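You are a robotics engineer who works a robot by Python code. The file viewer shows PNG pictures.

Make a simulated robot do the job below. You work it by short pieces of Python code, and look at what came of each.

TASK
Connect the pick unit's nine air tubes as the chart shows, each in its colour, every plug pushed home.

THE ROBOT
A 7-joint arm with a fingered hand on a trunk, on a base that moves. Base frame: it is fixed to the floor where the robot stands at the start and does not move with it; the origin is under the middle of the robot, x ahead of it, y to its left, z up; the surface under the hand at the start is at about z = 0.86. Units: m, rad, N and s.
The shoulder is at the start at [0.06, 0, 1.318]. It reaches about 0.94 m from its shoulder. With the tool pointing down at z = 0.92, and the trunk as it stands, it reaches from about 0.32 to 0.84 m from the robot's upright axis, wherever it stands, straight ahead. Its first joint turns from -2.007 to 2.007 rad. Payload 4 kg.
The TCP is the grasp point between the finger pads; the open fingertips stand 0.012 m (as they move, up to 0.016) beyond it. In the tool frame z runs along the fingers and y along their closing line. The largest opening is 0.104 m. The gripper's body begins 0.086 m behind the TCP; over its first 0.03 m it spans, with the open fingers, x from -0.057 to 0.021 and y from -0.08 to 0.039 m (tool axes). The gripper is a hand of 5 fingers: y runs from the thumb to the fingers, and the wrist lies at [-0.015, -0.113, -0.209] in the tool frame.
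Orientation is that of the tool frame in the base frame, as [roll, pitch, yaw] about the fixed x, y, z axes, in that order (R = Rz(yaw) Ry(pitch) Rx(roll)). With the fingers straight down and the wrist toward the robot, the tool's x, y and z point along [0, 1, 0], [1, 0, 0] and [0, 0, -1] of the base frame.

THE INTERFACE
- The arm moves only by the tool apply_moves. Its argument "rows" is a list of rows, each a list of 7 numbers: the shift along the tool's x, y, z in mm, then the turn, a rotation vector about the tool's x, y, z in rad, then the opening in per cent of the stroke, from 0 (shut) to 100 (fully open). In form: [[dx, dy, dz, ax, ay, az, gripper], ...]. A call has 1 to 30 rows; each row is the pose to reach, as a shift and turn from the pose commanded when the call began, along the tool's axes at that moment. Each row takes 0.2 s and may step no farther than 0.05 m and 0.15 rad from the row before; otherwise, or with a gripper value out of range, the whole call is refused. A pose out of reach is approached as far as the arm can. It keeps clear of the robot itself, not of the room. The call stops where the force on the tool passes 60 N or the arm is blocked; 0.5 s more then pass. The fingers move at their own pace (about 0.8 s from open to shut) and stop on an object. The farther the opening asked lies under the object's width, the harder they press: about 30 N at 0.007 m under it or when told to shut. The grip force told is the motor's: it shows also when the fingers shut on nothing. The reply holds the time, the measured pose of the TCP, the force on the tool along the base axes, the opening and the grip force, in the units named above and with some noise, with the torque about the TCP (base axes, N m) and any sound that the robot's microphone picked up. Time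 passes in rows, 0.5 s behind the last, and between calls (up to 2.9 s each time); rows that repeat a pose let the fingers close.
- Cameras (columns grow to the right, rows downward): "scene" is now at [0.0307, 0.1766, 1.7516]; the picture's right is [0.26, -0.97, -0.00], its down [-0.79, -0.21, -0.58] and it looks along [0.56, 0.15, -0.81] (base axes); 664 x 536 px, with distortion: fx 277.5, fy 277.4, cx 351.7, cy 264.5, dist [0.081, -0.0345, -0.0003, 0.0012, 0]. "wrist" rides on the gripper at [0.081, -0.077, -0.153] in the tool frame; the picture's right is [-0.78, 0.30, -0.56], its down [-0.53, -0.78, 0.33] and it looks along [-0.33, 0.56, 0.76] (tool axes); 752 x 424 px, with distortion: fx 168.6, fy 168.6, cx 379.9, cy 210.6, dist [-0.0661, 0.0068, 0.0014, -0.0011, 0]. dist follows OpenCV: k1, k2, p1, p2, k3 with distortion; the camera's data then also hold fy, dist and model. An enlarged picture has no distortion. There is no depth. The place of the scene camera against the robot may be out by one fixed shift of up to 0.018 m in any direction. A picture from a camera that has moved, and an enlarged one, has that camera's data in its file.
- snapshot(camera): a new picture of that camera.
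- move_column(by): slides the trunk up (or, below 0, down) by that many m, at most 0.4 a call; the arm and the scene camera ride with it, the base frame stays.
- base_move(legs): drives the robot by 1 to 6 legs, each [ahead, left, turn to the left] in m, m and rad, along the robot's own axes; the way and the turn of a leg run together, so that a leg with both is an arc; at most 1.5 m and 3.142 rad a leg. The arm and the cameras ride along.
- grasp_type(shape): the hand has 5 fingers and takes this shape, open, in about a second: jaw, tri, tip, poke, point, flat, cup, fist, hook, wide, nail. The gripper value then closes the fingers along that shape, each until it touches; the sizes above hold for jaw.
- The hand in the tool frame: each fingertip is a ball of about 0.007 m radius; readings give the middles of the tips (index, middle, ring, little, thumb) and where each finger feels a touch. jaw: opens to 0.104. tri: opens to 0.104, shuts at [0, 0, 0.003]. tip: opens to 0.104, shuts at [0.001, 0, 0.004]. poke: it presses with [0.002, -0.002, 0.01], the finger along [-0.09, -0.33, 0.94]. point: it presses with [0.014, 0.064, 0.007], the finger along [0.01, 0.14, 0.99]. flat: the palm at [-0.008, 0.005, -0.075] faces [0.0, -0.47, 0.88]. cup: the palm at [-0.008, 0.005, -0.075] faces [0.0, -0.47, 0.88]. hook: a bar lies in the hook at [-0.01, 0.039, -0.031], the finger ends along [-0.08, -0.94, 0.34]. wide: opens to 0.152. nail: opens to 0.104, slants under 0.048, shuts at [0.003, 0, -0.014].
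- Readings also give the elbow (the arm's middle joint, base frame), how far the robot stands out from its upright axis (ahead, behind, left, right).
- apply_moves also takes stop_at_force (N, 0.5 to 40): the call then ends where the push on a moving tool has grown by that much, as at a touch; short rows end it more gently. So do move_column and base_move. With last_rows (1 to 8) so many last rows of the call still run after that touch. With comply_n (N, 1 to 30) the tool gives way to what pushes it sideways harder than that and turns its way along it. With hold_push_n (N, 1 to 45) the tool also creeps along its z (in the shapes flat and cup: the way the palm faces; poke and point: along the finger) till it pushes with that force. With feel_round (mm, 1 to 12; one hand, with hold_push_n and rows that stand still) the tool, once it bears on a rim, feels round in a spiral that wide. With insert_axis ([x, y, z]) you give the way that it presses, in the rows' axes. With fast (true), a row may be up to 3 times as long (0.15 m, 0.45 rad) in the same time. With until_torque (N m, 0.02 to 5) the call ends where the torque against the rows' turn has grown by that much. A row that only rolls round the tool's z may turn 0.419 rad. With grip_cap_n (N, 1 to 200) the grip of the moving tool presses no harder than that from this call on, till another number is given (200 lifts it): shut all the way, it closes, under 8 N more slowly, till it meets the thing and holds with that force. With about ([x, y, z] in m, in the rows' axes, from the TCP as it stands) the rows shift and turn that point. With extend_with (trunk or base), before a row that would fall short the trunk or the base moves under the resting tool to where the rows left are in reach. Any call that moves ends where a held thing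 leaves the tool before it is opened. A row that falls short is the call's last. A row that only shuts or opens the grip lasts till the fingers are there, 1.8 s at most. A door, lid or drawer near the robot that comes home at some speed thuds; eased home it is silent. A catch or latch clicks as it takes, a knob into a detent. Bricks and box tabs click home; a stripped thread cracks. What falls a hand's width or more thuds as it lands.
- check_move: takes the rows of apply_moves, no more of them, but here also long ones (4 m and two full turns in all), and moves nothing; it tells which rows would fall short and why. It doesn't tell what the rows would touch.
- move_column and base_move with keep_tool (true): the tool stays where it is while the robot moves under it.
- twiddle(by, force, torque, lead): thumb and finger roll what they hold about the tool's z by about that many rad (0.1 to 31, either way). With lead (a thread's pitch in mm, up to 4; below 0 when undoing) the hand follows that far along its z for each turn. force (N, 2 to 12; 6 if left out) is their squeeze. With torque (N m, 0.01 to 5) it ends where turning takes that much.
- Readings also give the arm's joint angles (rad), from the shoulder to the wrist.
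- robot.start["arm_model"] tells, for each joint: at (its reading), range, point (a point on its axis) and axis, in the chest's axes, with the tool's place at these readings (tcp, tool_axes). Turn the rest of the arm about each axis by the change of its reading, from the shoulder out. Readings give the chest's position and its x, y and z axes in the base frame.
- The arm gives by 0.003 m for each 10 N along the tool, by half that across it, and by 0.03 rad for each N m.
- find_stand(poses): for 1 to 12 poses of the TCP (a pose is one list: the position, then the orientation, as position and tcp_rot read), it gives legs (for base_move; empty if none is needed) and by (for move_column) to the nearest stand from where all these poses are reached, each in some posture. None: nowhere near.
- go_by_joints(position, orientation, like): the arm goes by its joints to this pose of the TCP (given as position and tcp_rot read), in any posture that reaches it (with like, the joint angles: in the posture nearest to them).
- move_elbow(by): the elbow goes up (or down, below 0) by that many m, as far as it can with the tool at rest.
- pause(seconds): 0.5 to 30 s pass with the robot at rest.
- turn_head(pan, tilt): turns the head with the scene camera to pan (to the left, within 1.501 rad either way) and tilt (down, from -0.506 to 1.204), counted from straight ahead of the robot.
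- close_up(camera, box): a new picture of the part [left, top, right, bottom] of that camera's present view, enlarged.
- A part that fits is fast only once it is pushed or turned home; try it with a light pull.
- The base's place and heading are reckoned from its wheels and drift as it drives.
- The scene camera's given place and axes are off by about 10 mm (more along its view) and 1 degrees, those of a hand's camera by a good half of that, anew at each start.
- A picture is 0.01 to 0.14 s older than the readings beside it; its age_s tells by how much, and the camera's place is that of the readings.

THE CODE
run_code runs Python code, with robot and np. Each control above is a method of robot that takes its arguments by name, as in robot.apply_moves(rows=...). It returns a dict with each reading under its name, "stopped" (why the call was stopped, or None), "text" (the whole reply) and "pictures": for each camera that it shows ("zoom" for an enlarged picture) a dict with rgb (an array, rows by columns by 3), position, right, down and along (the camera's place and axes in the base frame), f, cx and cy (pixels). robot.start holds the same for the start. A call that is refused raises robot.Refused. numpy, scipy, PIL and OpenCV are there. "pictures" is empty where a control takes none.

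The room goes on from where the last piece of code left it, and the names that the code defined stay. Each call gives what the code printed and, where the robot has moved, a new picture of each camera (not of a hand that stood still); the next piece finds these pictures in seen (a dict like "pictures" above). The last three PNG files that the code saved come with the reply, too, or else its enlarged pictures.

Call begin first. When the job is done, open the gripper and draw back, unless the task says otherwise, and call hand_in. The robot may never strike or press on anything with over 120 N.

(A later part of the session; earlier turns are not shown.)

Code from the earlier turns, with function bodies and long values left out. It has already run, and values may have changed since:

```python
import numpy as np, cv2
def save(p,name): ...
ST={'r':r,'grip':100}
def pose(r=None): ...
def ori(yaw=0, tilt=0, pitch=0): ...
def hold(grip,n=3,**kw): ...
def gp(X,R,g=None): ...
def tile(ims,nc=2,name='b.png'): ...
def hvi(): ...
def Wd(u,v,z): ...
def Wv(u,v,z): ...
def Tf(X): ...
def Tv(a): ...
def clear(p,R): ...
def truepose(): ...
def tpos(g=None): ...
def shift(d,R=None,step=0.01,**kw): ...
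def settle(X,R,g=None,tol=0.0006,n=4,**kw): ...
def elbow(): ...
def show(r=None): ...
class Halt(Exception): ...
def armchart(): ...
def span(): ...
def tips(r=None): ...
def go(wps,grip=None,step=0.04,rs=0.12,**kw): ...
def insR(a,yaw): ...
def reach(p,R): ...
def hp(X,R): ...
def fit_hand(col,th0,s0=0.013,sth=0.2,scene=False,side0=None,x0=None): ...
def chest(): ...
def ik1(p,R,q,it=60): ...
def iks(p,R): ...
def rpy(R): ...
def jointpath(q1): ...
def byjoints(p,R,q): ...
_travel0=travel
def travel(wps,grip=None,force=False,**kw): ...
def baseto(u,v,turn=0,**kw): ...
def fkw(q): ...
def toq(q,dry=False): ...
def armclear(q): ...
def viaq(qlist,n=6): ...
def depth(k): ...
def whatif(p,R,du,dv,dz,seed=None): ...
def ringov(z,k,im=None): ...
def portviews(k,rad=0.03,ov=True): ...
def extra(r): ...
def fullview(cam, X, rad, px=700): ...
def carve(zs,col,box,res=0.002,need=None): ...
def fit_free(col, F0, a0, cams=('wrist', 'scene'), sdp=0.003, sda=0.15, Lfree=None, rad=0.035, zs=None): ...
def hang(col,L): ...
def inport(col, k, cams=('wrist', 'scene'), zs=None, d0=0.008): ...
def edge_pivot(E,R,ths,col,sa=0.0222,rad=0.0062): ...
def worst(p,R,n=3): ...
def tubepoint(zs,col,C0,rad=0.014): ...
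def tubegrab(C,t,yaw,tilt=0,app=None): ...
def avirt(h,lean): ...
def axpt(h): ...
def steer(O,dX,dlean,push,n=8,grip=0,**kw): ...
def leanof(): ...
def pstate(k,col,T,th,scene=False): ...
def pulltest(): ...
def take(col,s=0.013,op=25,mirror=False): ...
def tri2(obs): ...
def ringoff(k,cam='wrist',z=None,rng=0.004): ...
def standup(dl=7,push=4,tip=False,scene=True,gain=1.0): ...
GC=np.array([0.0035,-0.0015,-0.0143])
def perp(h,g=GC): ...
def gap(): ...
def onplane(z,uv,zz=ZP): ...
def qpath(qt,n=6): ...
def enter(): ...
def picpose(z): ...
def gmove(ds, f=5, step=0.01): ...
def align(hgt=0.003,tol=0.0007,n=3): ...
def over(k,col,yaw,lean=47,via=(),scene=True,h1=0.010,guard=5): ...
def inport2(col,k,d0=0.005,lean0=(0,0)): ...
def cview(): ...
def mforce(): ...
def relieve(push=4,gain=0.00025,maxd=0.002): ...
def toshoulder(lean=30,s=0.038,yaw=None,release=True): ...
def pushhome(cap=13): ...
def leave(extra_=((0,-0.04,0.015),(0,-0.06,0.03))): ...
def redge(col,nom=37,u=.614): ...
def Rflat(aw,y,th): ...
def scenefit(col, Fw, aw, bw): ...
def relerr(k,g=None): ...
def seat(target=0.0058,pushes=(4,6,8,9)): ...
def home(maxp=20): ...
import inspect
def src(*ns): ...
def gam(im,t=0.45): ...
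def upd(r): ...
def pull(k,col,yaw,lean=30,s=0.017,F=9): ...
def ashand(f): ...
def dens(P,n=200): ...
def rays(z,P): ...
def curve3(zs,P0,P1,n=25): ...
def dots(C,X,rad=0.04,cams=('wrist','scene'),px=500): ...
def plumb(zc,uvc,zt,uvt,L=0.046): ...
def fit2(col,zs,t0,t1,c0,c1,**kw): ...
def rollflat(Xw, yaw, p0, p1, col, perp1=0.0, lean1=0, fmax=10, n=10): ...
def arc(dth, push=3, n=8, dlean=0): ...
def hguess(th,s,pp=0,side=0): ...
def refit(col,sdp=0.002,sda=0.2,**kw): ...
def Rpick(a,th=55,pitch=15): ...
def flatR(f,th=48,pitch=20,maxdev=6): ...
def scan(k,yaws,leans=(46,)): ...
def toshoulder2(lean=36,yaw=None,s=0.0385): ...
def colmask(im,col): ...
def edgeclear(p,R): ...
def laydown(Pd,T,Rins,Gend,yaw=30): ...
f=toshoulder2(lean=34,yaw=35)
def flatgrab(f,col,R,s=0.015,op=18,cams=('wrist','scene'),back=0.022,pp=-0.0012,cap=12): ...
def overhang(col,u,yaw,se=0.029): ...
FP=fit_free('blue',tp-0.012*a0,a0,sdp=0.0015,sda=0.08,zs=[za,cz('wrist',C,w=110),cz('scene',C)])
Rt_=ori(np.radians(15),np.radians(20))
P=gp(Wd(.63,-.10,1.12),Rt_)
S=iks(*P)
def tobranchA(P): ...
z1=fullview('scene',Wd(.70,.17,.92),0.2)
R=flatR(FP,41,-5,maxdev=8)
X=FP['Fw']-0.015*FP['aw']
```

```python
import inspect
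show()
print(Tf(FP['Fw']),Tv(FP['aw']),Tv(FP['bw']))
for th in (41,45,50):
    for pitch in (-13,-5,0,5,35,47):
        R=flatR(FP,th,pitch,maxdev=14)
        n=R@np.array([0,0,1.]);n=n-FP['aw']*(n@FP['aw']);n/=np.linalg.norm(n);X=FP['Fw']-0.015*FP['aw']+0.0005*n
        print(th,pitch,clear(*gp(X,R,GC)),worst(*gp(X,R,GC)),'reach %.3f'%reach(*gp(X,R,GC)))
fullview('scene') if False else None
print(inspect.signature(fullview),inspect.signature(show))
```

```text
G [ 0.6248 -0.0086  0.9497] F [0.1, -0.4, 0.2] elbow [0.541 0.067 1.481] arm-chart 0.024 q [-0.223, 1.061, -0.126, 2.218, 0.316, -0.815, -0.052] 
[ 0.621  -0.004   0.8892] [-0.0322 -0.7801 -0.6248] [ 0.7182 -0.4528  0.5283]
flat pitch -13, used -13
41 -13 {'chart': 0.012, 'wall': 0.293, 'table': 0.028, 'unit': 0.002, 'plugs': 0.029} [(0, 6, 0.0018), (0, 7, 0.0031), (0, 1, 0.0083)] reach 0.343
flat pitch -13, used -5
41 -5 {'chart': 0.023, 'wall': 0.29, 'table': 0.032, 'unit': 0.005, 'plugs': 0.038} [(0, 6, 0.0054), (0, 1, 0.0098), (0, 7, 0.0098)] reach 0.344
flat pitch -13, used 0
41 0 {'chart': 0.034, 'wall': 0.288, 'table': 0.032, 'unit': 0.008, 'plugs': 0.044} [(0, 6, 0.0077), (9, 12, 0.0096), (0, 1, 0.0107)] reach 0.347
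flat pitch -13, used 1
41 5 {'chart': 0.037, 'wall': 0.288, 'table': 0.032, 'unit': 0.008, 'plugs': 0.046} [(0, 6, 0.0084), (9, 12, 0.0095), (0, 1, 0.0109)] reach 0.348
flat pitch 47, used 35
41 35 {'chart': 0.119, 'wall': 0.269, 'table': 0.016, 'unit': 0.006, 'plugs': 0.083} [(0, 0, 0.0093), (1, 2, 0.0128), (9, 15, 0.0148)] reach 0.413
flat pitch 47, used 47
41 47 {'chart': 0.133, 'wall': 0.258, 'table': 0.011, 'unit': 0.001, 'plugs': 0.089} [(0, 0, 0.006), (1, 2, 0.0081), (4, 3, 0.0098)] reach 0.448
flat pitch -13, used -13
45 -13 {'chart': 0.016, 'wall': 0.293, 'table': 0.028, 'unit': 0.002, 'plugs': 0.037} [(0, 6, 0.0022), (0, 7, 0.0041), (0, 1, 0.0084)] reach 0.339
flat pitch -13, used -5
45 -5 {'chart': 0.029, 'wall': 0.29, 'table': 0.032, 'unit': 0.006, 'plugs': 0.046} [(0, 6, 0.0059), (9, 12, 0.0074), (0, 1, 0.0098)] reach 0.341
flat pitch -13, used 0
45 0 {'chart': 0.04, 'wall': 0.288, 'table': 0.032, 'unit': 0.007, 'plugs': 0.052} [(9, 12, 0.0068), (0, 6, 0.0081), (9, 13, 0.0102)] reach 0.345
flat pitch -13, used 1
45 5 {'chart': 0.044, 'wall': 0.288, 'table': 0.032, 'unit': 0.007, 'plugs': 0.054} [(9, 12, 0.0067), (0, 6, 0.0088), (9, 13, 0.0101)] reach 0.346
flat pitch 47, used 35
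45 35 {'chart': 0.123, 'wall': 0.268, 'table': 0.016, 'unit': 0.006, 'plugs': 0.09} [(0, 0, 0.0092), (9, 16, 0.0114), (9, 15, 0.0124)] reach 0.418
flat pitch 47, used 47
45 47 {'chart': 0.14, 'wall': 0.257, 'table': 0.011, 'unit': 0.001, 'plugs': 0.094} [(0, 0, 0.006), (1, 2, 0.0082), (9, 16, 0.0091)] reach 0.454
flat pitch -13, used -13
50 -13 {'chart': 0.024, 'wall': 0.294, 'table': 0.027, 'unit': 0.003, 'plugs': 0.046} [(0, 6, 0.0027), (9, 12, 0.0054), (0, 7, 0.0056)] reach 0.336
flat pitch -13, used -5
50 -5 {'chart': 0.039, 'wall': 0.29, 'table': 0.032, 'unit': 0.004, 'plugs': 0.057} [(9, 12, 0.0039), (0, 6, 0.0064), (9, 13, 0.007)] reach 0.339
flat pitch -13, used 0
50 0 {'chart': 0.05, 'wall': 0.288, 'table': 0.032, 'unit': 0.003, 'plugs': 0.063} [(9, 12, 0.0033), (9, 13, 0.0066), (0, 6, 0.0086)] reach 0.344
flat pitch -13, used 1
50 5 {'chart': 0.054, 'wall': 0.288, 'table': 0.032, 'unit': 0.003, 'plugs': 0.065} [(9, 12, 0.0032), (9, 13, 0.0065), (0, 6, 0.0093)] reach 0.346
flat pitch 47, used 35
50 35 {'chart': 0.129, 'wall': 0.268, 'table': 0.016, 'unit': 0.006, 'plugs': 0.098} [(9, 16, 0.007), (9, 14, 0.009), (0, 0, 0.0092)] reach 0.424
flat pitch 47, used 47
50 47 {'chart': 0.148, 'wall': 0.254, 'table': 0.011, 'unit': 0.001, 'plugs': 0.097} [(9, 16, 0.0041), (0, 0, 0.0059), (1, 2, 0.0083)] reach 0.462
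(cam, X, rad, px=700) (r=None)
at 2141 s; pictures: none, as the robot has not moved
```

```python
from PIL import Image
a=robot.snapshot(camera='scene')['pictures']['scene']['rgb'];b=robot.snapshot(camera='wrist')['pictures']['wrist']['rgb']
Image.fromarray(a).resize((1328,1072),Image.LANCZOS).save('s.png');Image.fromarray(b).resize((1504,848),Image.LANCZOS).save('w.png')
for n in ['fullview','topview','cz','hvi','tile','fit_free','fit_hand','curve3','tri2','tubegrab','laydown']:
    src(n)
```

```text
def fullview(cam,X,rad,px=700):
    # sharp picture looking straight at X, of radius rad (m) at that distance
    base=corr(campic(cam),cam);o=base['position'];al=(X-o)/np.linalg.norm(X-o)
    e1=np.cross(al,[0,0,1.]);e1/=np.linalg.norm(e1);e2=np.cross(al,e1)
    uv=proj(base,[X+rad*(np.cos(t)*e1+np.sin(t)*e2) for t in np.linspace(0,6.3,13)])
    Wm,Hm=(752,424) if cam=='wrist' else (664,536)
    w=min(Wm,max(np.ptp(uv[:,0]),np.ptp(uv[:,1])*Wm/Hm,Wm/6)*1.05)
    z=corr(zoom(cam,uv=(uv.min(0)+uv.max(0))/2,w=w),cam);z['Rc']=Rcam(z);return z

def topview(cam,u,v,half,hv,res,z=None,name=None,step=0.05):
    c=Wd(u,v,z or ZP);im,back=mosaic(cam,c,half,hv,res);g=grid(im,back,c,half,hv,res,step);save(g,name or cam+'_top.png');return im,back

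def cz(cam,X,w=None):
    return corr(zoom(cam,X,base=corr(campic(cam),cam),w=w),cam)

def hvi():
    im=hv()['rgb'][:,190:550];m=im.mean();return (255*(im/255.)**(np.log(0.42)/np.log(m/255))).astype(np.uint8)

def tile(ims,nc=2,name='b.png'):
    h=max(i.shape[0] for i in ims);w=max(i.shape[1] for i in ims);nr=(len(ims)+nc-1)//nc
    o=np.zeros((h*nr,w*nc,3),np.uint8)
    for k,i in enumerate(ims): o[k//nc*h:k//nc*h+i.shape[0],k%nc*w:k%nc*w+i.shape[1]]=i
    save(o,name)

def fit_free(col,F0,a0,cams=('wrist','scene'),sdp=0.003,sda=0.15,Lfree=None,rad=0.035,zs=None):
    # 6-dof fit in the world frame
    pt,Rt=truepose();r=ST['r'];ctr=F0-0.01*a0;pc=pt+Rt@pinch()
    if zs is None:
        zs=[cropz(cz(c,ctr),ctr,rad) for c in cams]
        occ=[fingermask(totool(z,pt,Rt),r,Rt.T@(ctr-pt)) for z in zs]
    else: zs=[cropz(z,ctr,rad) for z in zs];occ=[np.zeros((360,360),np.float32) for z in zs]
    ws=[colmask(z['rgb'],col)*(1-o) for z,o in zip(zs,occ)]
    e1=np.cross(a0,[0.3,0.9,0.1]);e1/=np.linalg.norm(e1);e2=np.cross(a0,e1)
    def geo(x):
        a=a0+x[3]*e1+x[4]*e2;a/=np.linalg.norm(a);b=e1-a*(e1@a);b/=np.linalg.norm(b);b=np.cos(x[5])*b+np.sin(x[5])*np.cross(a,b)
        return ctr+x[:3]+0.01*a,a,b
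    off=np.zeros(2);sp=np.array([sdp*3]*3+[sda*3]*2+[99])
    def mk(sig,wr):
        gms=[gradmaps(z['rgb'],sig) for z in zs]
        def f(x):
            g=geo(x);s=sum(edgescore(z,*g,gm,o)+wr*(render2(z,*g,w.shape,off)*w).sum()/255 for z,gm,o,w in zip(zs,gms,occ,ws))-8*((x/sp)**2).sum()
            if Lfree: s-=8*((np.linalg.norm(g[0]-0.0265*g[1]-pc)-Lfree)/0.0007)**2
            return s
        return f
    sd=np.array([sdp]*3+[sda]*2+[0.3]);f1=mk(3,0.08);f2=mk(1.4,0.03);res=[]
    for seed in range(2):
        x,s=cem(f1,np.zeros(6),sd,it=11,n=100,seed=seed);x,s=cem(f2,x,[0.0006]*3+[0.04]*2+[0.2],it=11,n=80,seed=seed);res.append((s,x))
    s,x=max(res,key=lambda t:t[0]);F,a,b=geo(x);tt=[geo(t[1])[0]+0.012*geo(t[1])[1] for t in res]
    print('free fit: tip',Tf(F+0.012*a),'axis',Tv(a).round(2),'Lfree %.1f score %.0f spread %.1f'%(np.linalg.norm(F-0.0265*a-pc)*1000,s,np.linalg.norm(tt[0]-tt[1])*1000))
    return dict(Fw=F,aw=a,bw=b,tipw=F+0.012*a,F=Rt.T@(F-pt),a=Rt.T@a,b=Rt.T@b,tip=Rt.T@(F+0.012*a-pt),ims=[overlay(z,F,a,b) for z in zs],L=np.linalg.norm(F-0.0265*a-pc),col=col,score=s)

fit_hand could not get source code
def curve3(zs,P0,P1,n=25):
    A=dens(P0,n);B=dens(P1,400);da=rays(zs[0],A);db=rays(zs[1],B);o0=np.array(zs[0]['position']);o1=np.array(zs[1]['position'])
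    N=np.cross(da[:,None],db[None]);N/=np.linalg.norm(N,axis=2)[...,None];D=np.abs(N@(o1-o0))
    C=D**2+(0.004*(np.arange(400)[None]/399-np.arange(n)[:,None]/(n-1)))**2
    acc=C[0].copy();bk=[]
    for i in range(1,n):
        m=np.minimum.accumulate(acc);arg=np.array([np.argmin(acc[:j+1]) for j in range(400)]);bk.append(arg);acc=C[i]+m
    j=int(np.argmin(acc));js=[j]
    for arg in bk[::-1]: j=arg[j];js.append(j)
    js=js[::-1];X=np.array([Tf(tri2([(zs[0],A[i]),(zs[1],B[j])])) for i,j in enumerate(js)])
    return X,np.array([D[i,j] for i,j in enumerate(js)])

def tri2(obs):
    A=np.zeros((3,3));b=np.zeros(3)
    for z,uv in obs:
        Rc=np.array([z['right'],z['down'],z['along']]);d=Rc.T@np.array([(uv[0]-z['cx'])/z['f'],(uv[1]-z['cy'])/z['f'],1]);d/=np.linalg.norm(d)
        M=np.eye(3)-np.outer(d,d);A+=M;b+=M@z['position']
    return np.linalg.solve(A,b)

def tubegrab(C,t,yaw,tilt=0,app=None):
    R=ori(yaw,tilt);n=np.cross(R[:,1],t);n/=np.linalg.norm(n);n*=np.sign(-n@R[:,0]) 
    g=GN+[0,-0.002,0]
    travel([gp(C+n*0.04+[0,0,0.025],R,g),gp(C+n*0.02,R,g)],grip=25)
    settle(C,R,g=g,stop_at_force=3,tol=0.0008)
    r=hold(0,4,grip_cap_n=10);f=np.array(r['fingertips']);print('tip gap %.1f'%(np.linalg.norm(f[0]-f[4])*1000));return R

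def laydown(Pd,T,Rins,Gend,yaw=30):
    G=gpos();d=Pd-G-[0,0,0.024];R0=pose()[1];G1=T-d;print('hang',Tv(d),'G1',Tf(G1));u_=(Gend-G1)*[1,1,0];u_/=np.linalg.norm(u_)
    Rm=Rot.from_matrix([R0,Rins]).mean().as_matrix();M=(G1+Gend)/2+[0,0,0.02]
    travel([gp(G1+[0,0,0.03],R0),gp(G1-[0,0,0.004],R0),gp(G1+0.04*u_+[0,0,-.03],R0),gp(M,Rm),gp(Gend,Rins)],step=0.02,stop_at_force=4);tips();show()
at 2141 s; pictures: s.png, w.png
```

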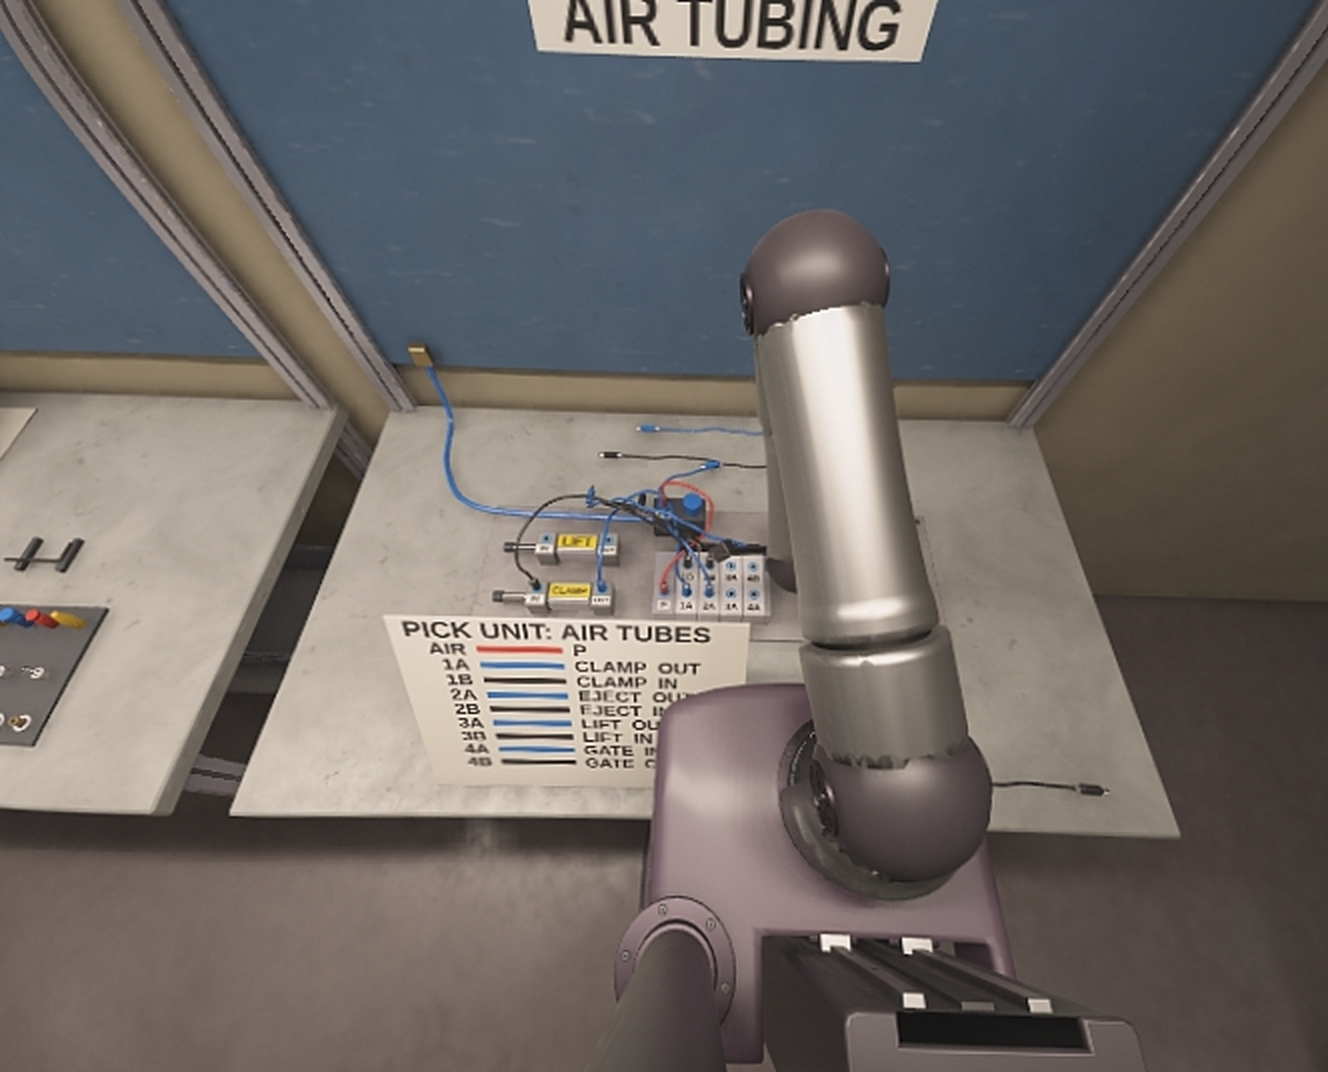

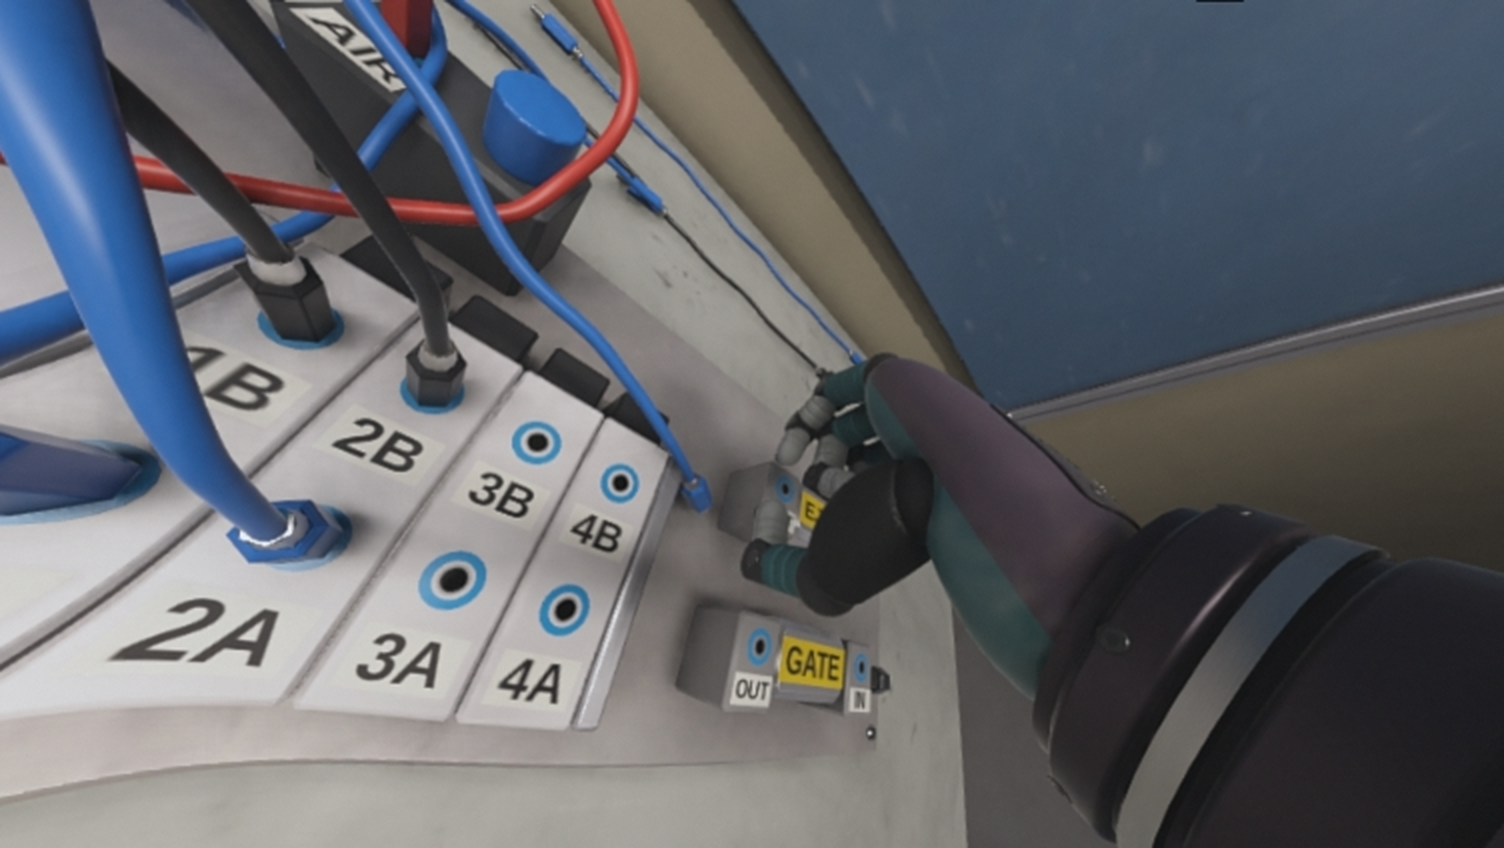

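```python
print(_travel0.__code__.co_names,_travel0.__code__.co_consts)
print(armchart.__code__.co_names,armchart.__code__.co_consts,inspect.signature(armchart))
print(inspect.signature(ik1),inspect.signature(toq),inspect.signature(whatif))
q0=np.array(ST['r']['joint angles'])
for th,pitch in ((45,-4),(45,1),(48,1),(45,35)):
    R=flatR(FP,th,pitch,maxdev=14)
    n=R@np.array([0,0,1.]);n=n-FP['aw']*(n@FP['aw']);n/=np.linalg.norm(n);X=FP['Fw']-0.015*FP['aw']+0.0005*n
    P=gp(X,R,GC)
    S=iks(*P);S=sorted(S,key=lambda q:np.linalg.norm(q-q0))[:2]
    print(th,pitch,[(np.round(q,2).tolist(),armclear(q)) for q in S])
print(armclear(q0))
```

```text
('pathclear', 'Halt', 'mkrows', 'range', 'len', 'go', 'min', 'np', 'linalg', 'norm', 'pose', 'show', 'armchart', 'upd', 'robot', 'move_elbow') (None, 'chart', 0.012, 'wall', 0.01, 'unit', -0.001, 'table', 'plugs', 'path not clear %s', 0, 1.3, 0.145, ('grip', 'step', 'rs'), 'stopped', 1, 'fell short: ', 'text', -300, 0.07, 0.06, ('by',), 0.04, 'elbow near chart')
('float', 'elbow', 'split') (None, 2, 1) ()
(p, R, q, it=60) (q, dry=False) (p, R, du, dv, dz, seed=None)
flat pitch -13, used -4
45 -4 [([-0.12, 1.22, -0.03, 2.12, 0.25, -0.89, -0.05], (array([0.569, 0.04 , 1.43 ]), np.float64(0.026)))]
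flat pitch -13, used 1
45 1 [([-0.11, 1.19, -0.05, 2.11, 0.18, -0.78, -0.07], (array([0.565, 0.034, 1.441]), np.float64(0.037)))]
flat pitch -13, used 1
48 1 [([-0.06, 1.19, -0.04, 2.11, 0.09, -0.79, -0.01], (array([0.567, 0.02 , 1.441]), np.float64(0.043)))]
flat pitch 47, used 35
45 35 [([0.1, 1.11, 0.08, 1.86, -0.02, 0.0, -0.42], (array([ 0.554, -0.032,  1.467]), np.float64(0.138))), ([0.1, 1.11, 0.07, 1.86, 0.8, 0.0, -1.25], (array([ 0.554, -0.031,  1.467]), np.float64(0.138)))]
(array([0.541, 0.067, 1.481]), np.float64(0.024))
at 2141 s; pictures: none, as the robot has not moved
```

```python
def flatgrab2(f,col,R,s=0.015,op=18,cams=('wrist','scene'),back=0.022,pp=-0.0012,cap=12,close=True):
    n=R@np.array([0,0,1.]);n=n-f['aw']*(n@f['aw']);n/=np.linalg.norm(n);X=f['Fw']-s*f['aw']-pp*n;print(clear(*gp(X,R,GC)),'reach %.3f'%reach(*gp(X,R,GC)))
    r=go([gp(X-back*n,R,GC)],grip=op,step=0.012,stop_at_force=4);show()
    if r['stopped']: raise Halt('stopped')
    settle(X-0.005*n,R,g=GC,stop_at_force=3,n=2)
    f2=fit_free(col,f['Fw'],f['aw'],sdp=0.0012,sda=0.04,cams=cams);ims=f2['ims'];d=(f2['Fw']-s*f2['aw'])-(f['Fw']-s*f['aw']);print('moved',(Tv(d)*1000).round(1))
    if np.linalg.norm(d)>0.005: tile(ims);raise Halt('plug moved')
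    d-=f['aw']*(d@f['aw'])*0.7;X=X+d
    settle(X,R,g=GC,stop_at_force=3,n=3,tol=0.0005);print('G-X',(Tv(tpos(GC)-X)*1000).round(1));show()
    ST['fg']=(f,col,s,cams)
    if not close: tile(ims+[hvi()],4);return
    return flatclose(cap,ims)
def flatclose(cap=12,ims=()):
    f,col,s,cams=ST['fg'];ims=list(ims)
    hold(0,4,grip_cap_n=8);hold(0,2);tips();hold(0,3,grip_cap_n=cap);tips()
    if not span(): tile(ims+[hvi()],4);raise Halt('no hold')
    pt,Rt=truepose();a=Rt.T@f['aw'];h=fit_hand(col,float(np.arctan2(-a[0],a[2])),s0=s,sth=0.1,scene='scene' in cams);ST['h']=h;print(np.round(perp(h),4));tile(ims+(h['ims'] if 'scene' in cams else [h['im']]),4);return h
R=flatR(FP,45,-2,maxdev=11)
flatgrab2(FP,'blue',R,s=.015,cams=('wrist',),pp=-.0005,close=False)
```

```text
flat pitch -13, used -2
{'chart': 0.035, 'wall': 0.289, 'table': 0.033, 'unit': 0.007, 'plugs': 0.05} reach 0.343
G [ 0.6197 -0.0054  0.914 ] F [-0.2, 0.4, 0.7] elbow [0.561 0.04  1.449] arm-chart 0.033 q [-0.129, 1.162, -0.093, 2.161, 0.159, -0.843, 0.005] 
free fit: tip [ 0.6223 -0.0137  0.8823] axis [ 0.03 -0.75 -0.66] Lfree 12.6 score 233 spread 0.3
moved [ 0.1 -1.2  1.7]
G-X [-0.5 -1.1  1.1]
G [0.6244 0.0051 0.9009] F [-0.7, 0.2, 0.2] elbow [0.565 0.051 1.436] arm-chart 0.029 q [-0.159, 1.203, -0.079, 2.128, 0.202, -0.848, -0.002]
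at 2147 s; pictures: scene, wrist, b.png
```

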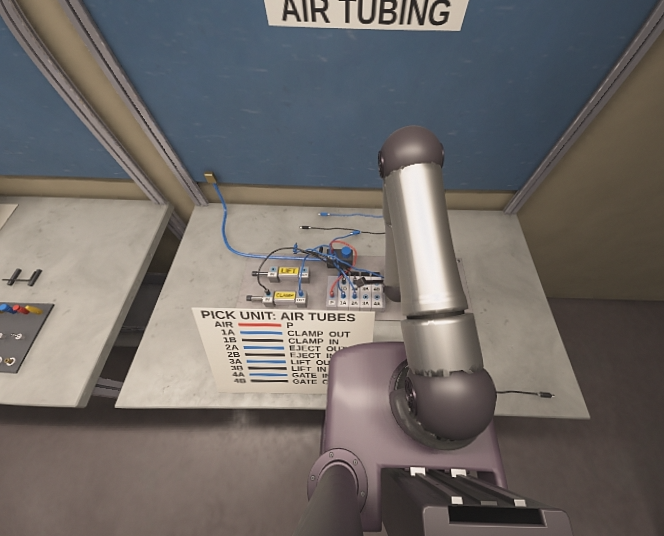

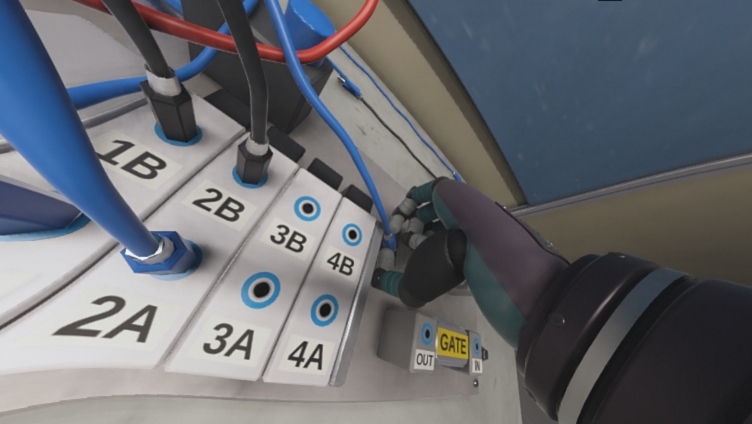

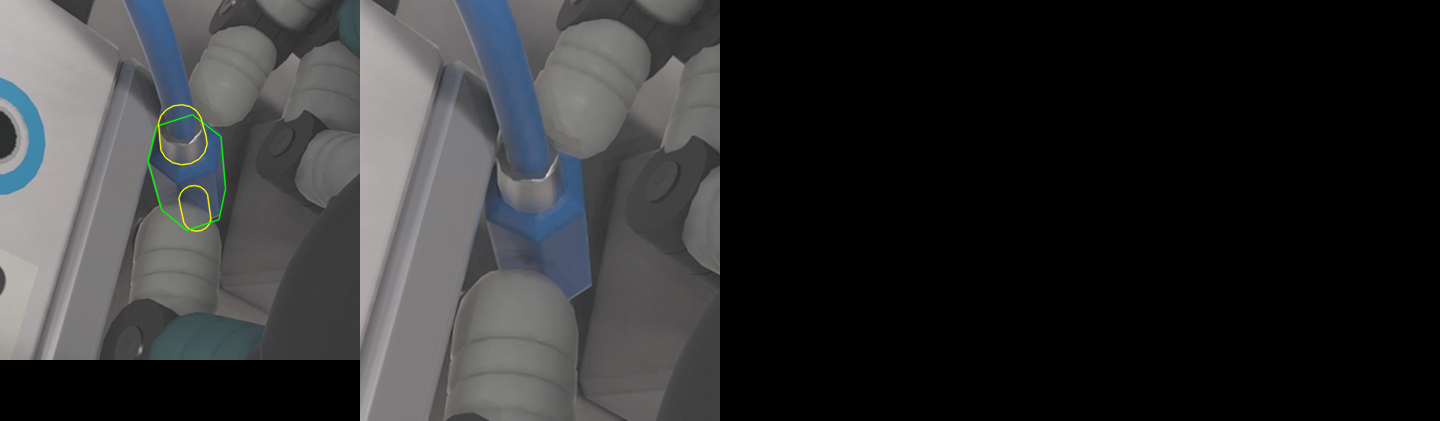

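```python
h=flatclose(12)
print(gap(),mforce())
```

```text
w 0.008 gf 8.1 F [1.0, 0.4, -0.2] i [3.4, 10.5, -13.1] t [2.6, -13.0, -15.5] touch [2.7, 5.1, -10.0] [2.1, -7.6, -13.3] 
w 0.0068 gf 12.2 F [0.0, 0.3, 0.6] i [4.5, 9.5, -12.7] t [2.2, -11.8, -15.0] touch [1.3, 5.4, -9.8] [2.9, -7.2, -11.4] 
hand fit: s 11.8 theta 42.3 side -1.5 roll -3.8 off [0.  0.4 0. ] tip [-12.7  -1.3   3.8] score 283 spread 0.2mm 
[0.0002 0.0123 0.0008]
21.546925534748574 [ 0.08  0.01 -0.04]
at 2150 s; pictures: scene, wrist, b.png
```

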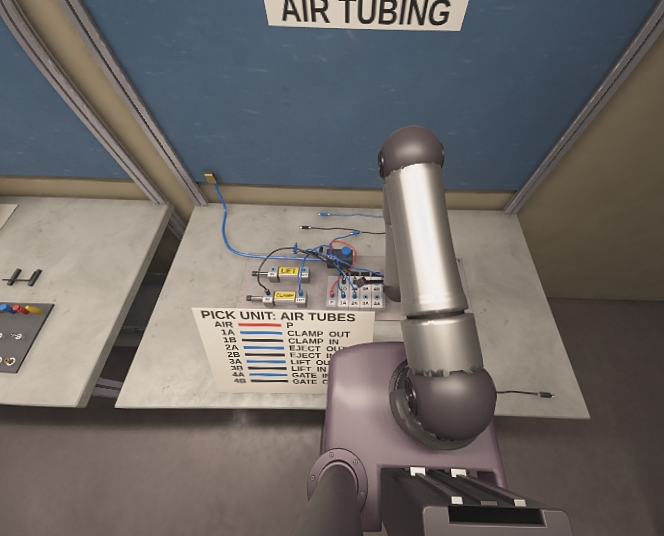

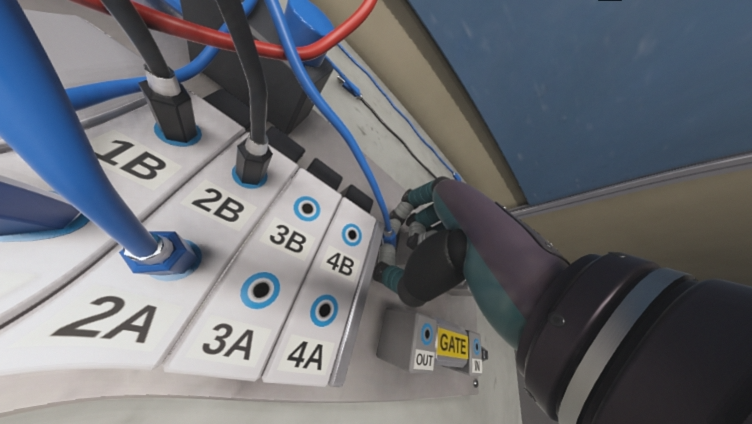

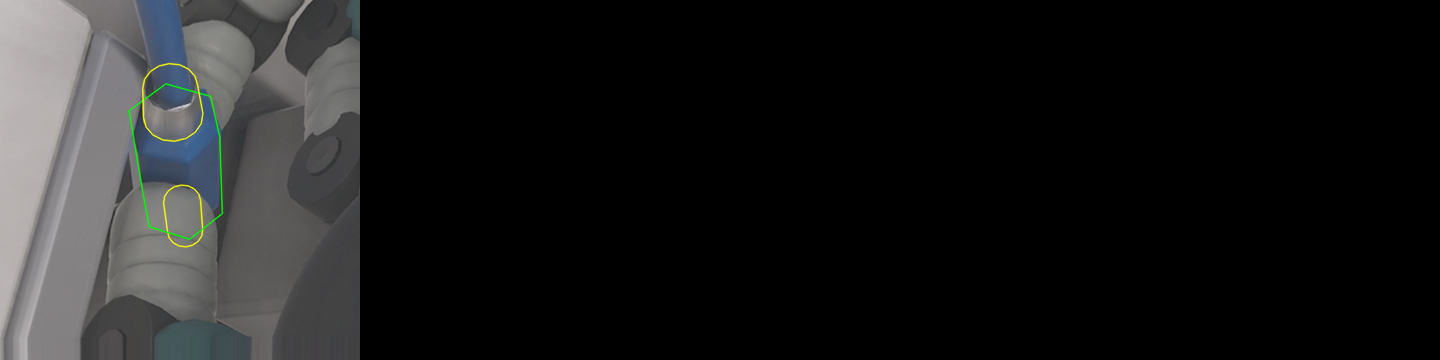

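```python
for cap in (15,19):
    r=hold(0,3,grip_cap_n=cap);tips();print(gap())
h=fit_hand('blue',ST['h']['th'],s0=ST['h']['s'],scene=False);ST['h']=h;print(np.round(perp(h),4));i0=h['im']
r=shift(Wv(0,-0.003,0.03),step=0.008,stop_at_force=4);tips();show()
h=fit_hand('blue',ST['h']['th'],s0=ST['h']['s'],scene=False);ST['h']=h;print(np.round(perp(h),4));tile([i0,h['im'],hvi()],4)
scan('A3',(0,10,20,25,30,40),(42,46))
```

```text
w 0.0058 gf 14.4 F [0.3, 0.2, -0.2] i [9.1, 8.7, -13.3] t [1.0, -12.0, -15.2] touch [6.3, 5.1, -9.9] [3.9, -7.2, -12.1] 
22.3094150528426
w 0.0054 gf 19.4 F [-0.6, -0.4, -0.5] i [2.8, 9.7, -13.4] t [4.3, -12.9, -14.5] touch [2.6, 5.1, -9.5] [2.1, -7.3, -10.8] 
22.676419470454324
hand fit: s 11.2 theta 39.8 side -4.2 roll -9.4 off [0.5 0.5 0.5] tip [-10.8  -2.8   4.3] score 337 spread 0.3mm 
[0.0009 0.0114 0.0004]
w 0.0057 gf 18.9 F [0.0, 0.2, -0.1] i [2.8, 9.7, -13.4] t [5.3, -11.8, -15.3] touch [2.3, 4.9, -10.3] [3.3, -7.3, -13.2] 
G [0.6242 0.0009 0.9313] F [0.0, 0.2, -0.1] elbow [0.552 0.047 1.468] arm-chart 0.029 q [-0.154, 1.105, -0.089, 2.185, 0.188, -0.808, -0.009] 
hand fit: s 11.2 theta 40.4 side -6.3 roll -2.1 off [ 0.6 -0.1  0.5] tip [-10.3  -3.7   3.7] score 363 spread 0.3mm 
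[0.0012 0.0108 0.0003]
0 42 ins 0.004 0.026 -0.001 | shoulder 0.027 0.025 0.001
0 46 ins 0.004 0.026 -0.001 | shoulder 0.027 0.025 0.001
10 42 ins 0.004 0.02 0.014 | shoulder 0.027 0.019 0.004
10 46 ins 0.004 0.02 0.014 | shoulder 0.027 0.019 0.004
20 42 ins 0.004 0.016 0.031 | shoulder 0.027 0.015 0.012
20 46 ins 0.004 0.016 0.031 | shoulder 0.027 0.015 0.012
25 42 ins 0.004 0.014 0.04 | shoulder 0.027 0.013 0.018
25 46 ins 0.004 0.014 0.04 | shoulder 0.027 0.013 0.018
30 42 ins 0.004 0.011 0.049 | shoulder 0.027 0.012 0.024
30 46 ins 0.004 0.011 0.049 | shoulder 0.027 0.012 0.024
40 42 ins 0.004 0.004 0.066 | shoulder 0.027 0.012 0.038
40 46 ins 0.004 0.004 0.066 | shoulder 0.027 0.012 0.038
at 2153 s; pictures: scene, wrist, b.png
```

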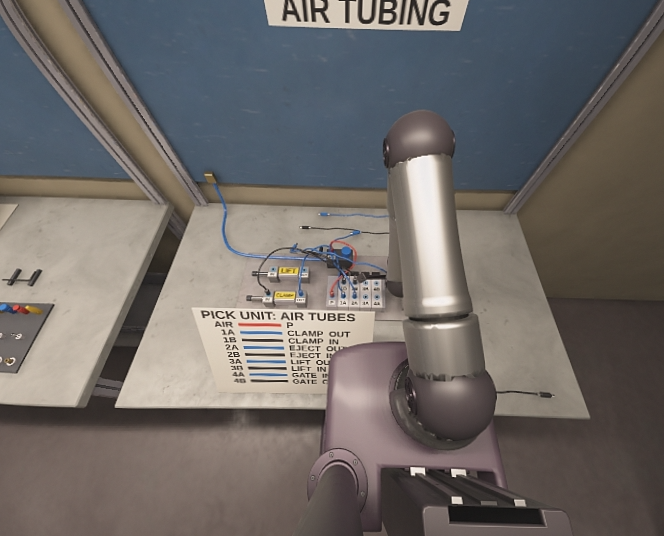

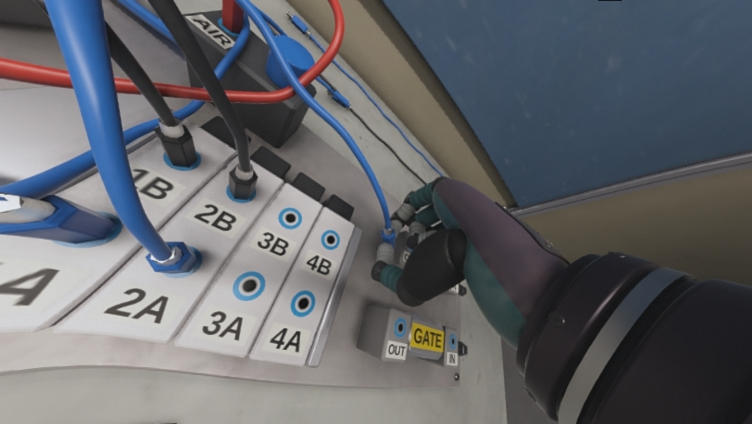

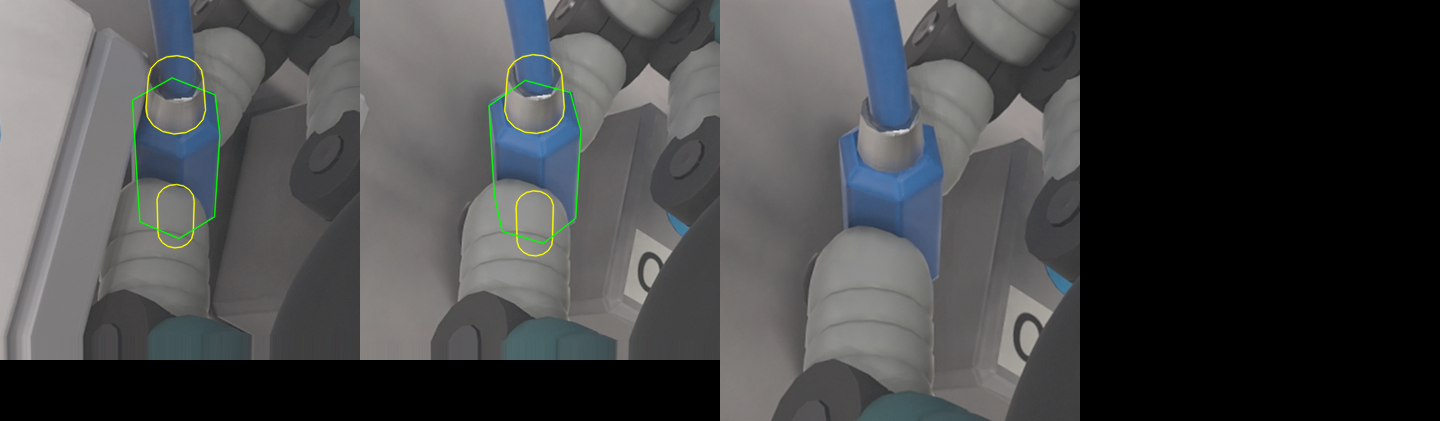

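```python
h=ST['h'];R=insR(avirt(h,min(h['th'],np.radians(44))),np.radians(25))
r=go([hp(Wd(.615,-.012,.945),pose()[1]),hp(Wd(.60,0.0,.955),R)],step=0.012,stop_at_force=4);show();tips()
h=fit_hand('blue',ST['h']['th'],s0=ST['h']['s'],scene=True);ST['h']=h;print(np.round(perp(h),4));tile(h['ims']+[hvi()],4)
```

```text
G [0.6031 0.0007 0.9789] F [1.2, -1.0, -0.4] elbow [ 0.495 -0.203  1.446] arm-chart 0.215 q [0.67, 1.171, 0.147, 1.892, -1.796, -0.885, 1.009] 
w 0.0057 gf 19.2 F [1.2, -1.0, -0.4] i [4.1, 8.6, -12.7] t [4.0, -11.6, -15.6] touch [2.1, 5.4, -11.3] [2.1, -7.2, -10.2] 
hand fit: s 10.3 theta 45.6 side -3.6 roll 0.5 off [0.7 0.  0.7] tip [-11.2  -2.8   2.1] score 646 spread 0.1mm [-0.5  0.4]
[0.0014 0.01   0.    ]
at 2161 s; pictures: scene, wrist, b.png
```

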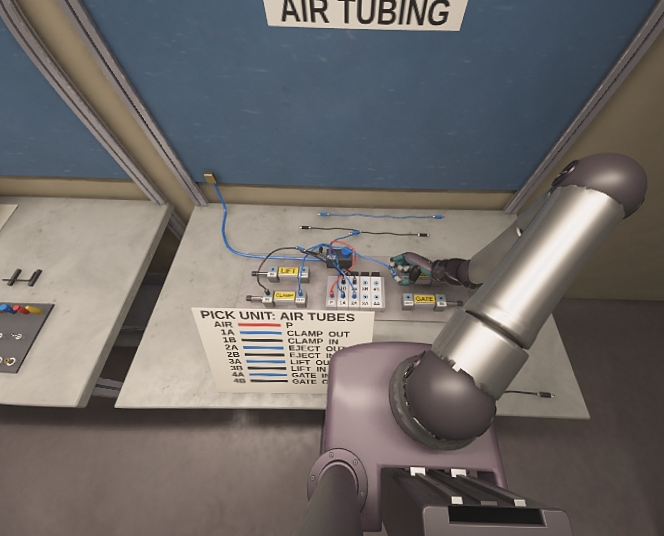

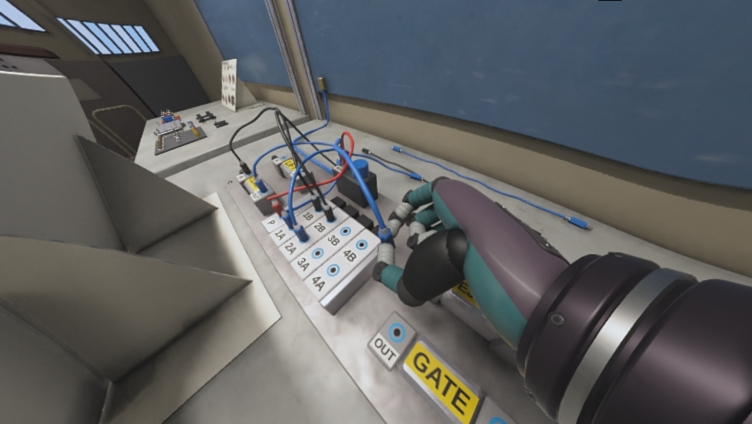

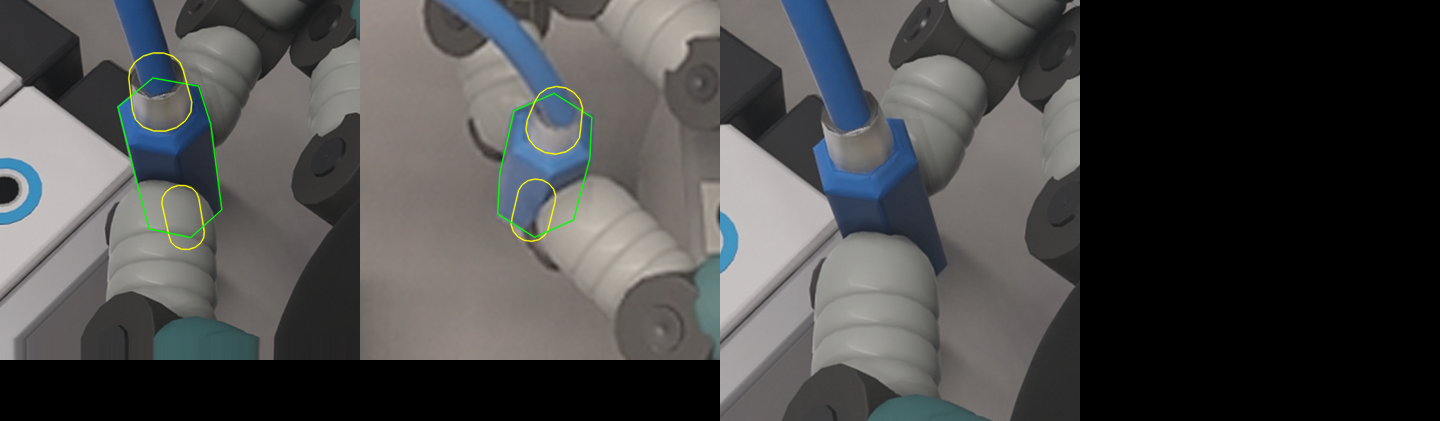

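```python
scan('A3',(20,25),(44,))
over('A3','blue',25,44,via=[(Wd(.575,.045,.945),None)],h1=.009,guard=3.5)
```

```text
20 44 ins -0.001 0.015 0.042 | shoulder 0.027 0.015 0.012
25 44 ins -0.001 0.013 0.05 | shoulder 0.027 0.013 0.018
hand fit: s 10.7 theta 54.6 side -3.2 roll 2.5 off [ 1.2 -0.   1.7] tip [-13.2  -2.8   0.7] score 623 spread 0.1mm [0.4 0.4]
ring A3 wrist off mm 0.3 -1.7 score 36.0
hand fit: s 10.9 theta 54.6 side -3.4 roll 2.6 off [1.2 0.  1.7] tip [-13.4  -2.8   0.8] score 612 spread 0.1mm [ 0.4 -0.6]
ring A3 wrist off mm 1.5 -1.3 score 23.0
ring A3 scene off mm 0.5 -0.5 score 19.7
  scene [ 1.  -1.5  4.5] 217  wrist [ 0.5 -1.1  5. ]
tip-ring [ 0.5 -1.3  5.4]
G [0.5531 0.0899 0.9436] F [-0.1, 0.0, -0.6] elbow [ 0.517 -0.2    1.398] arm-chart 0.129 q [0.62, 1.314, 0.243, 2.018, -1.553, -0.757, 0.752] 
{'chart': 0.047, 'wall': 0.349, 'table': 0.067, 'unit': 0.011, 'plugs': 0.012}
at 2171 s; pictures: scene, wrist, b.png
```

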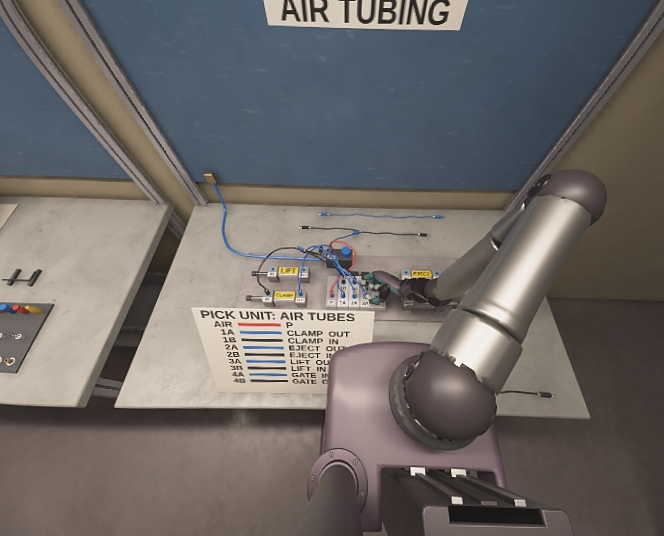

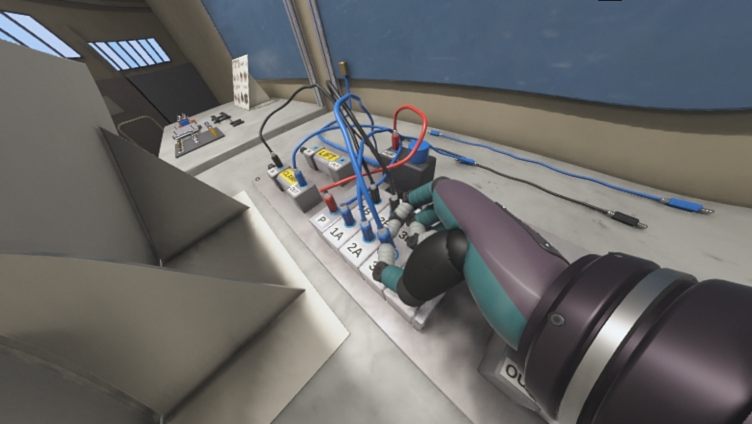

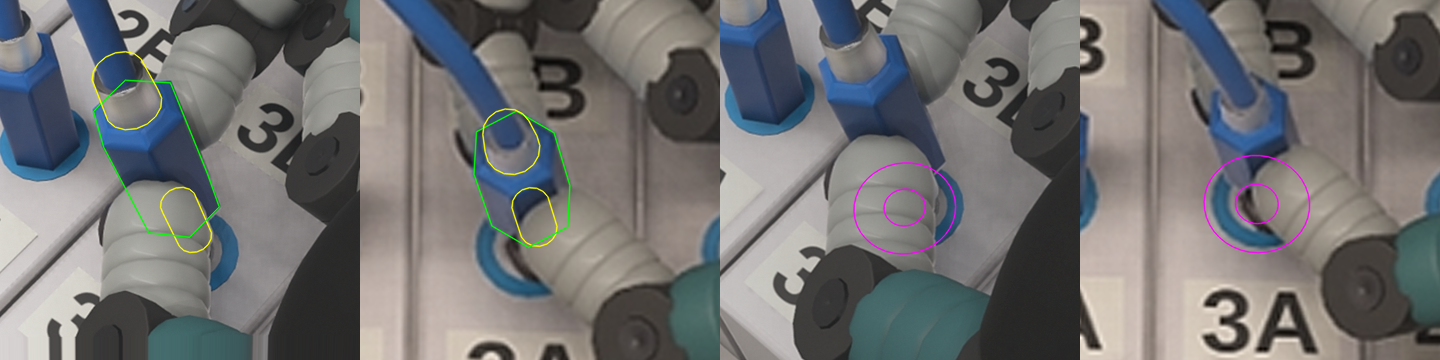

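```python
e=enter()
h=pstate('A3','blue',ST['T'],ST['h']['th'],scene=True);print(np.round(perp(h),4));tile(h['ims']+portviews('A3'),4)
```

```text
ring A3 wrist off mm 1.5 -1.3 score 22.9
ring A3 scene off mm 0.5 -0.5 score 20.3
  scene [ 1.  -1.6  4.5] 217  wrist [ 0.5 -1.1  5. ]
tip-ring [ 0.5 -1.4  5.4]
ring A3 wrist off mm -0.6 -1.0 score 26.8
ring A3 scene off mm 2.1 0.4 score 14.2
tip-ring [-0.7 -0.   2.4]
ring A3 wrist off mm -0.6 -0.9 score 26.8
ring A3 scene off mm 2.2 0.4 score 12.8
tip-ring [-0.7 -0.1  2.2]
ring A3 wrist off mm 0.3 -1.0 score 25.6
ring A3 scene off mm 0.7 -0.8 score 12.9
tip-ring [ 0.  -0.3  3. ]

ring A3 wrist off mm 0.0 -0.7 score 27.8
ring A3 scene off mm 1.3 -0.7 score 12.7
tip-ring [-0.2  0.6 -2.4] by arm -1.1 [ 0.5 -0.7  1.7]
hand fit: s 10.3 theta 54.7 side -3.5 roll 2.8 off [ 1.2 -0.2  1.7] tip [-12.9  -3.    0.4] score 605 spread 0.3mm [-0.5  0.5]
 lean 44.2 plug axis [ 0.072 -0.166 -0.983] incl 10.4 tip-T [-0.4  0.5 -1.9] O-T [-2.   4.3 20.1] F [ 0.5 -0.7  1.7] unit 0.004
[ 0.0025  0.01   -0.0002]
at 2176 s; pictures: scene, wrist, b.png
```

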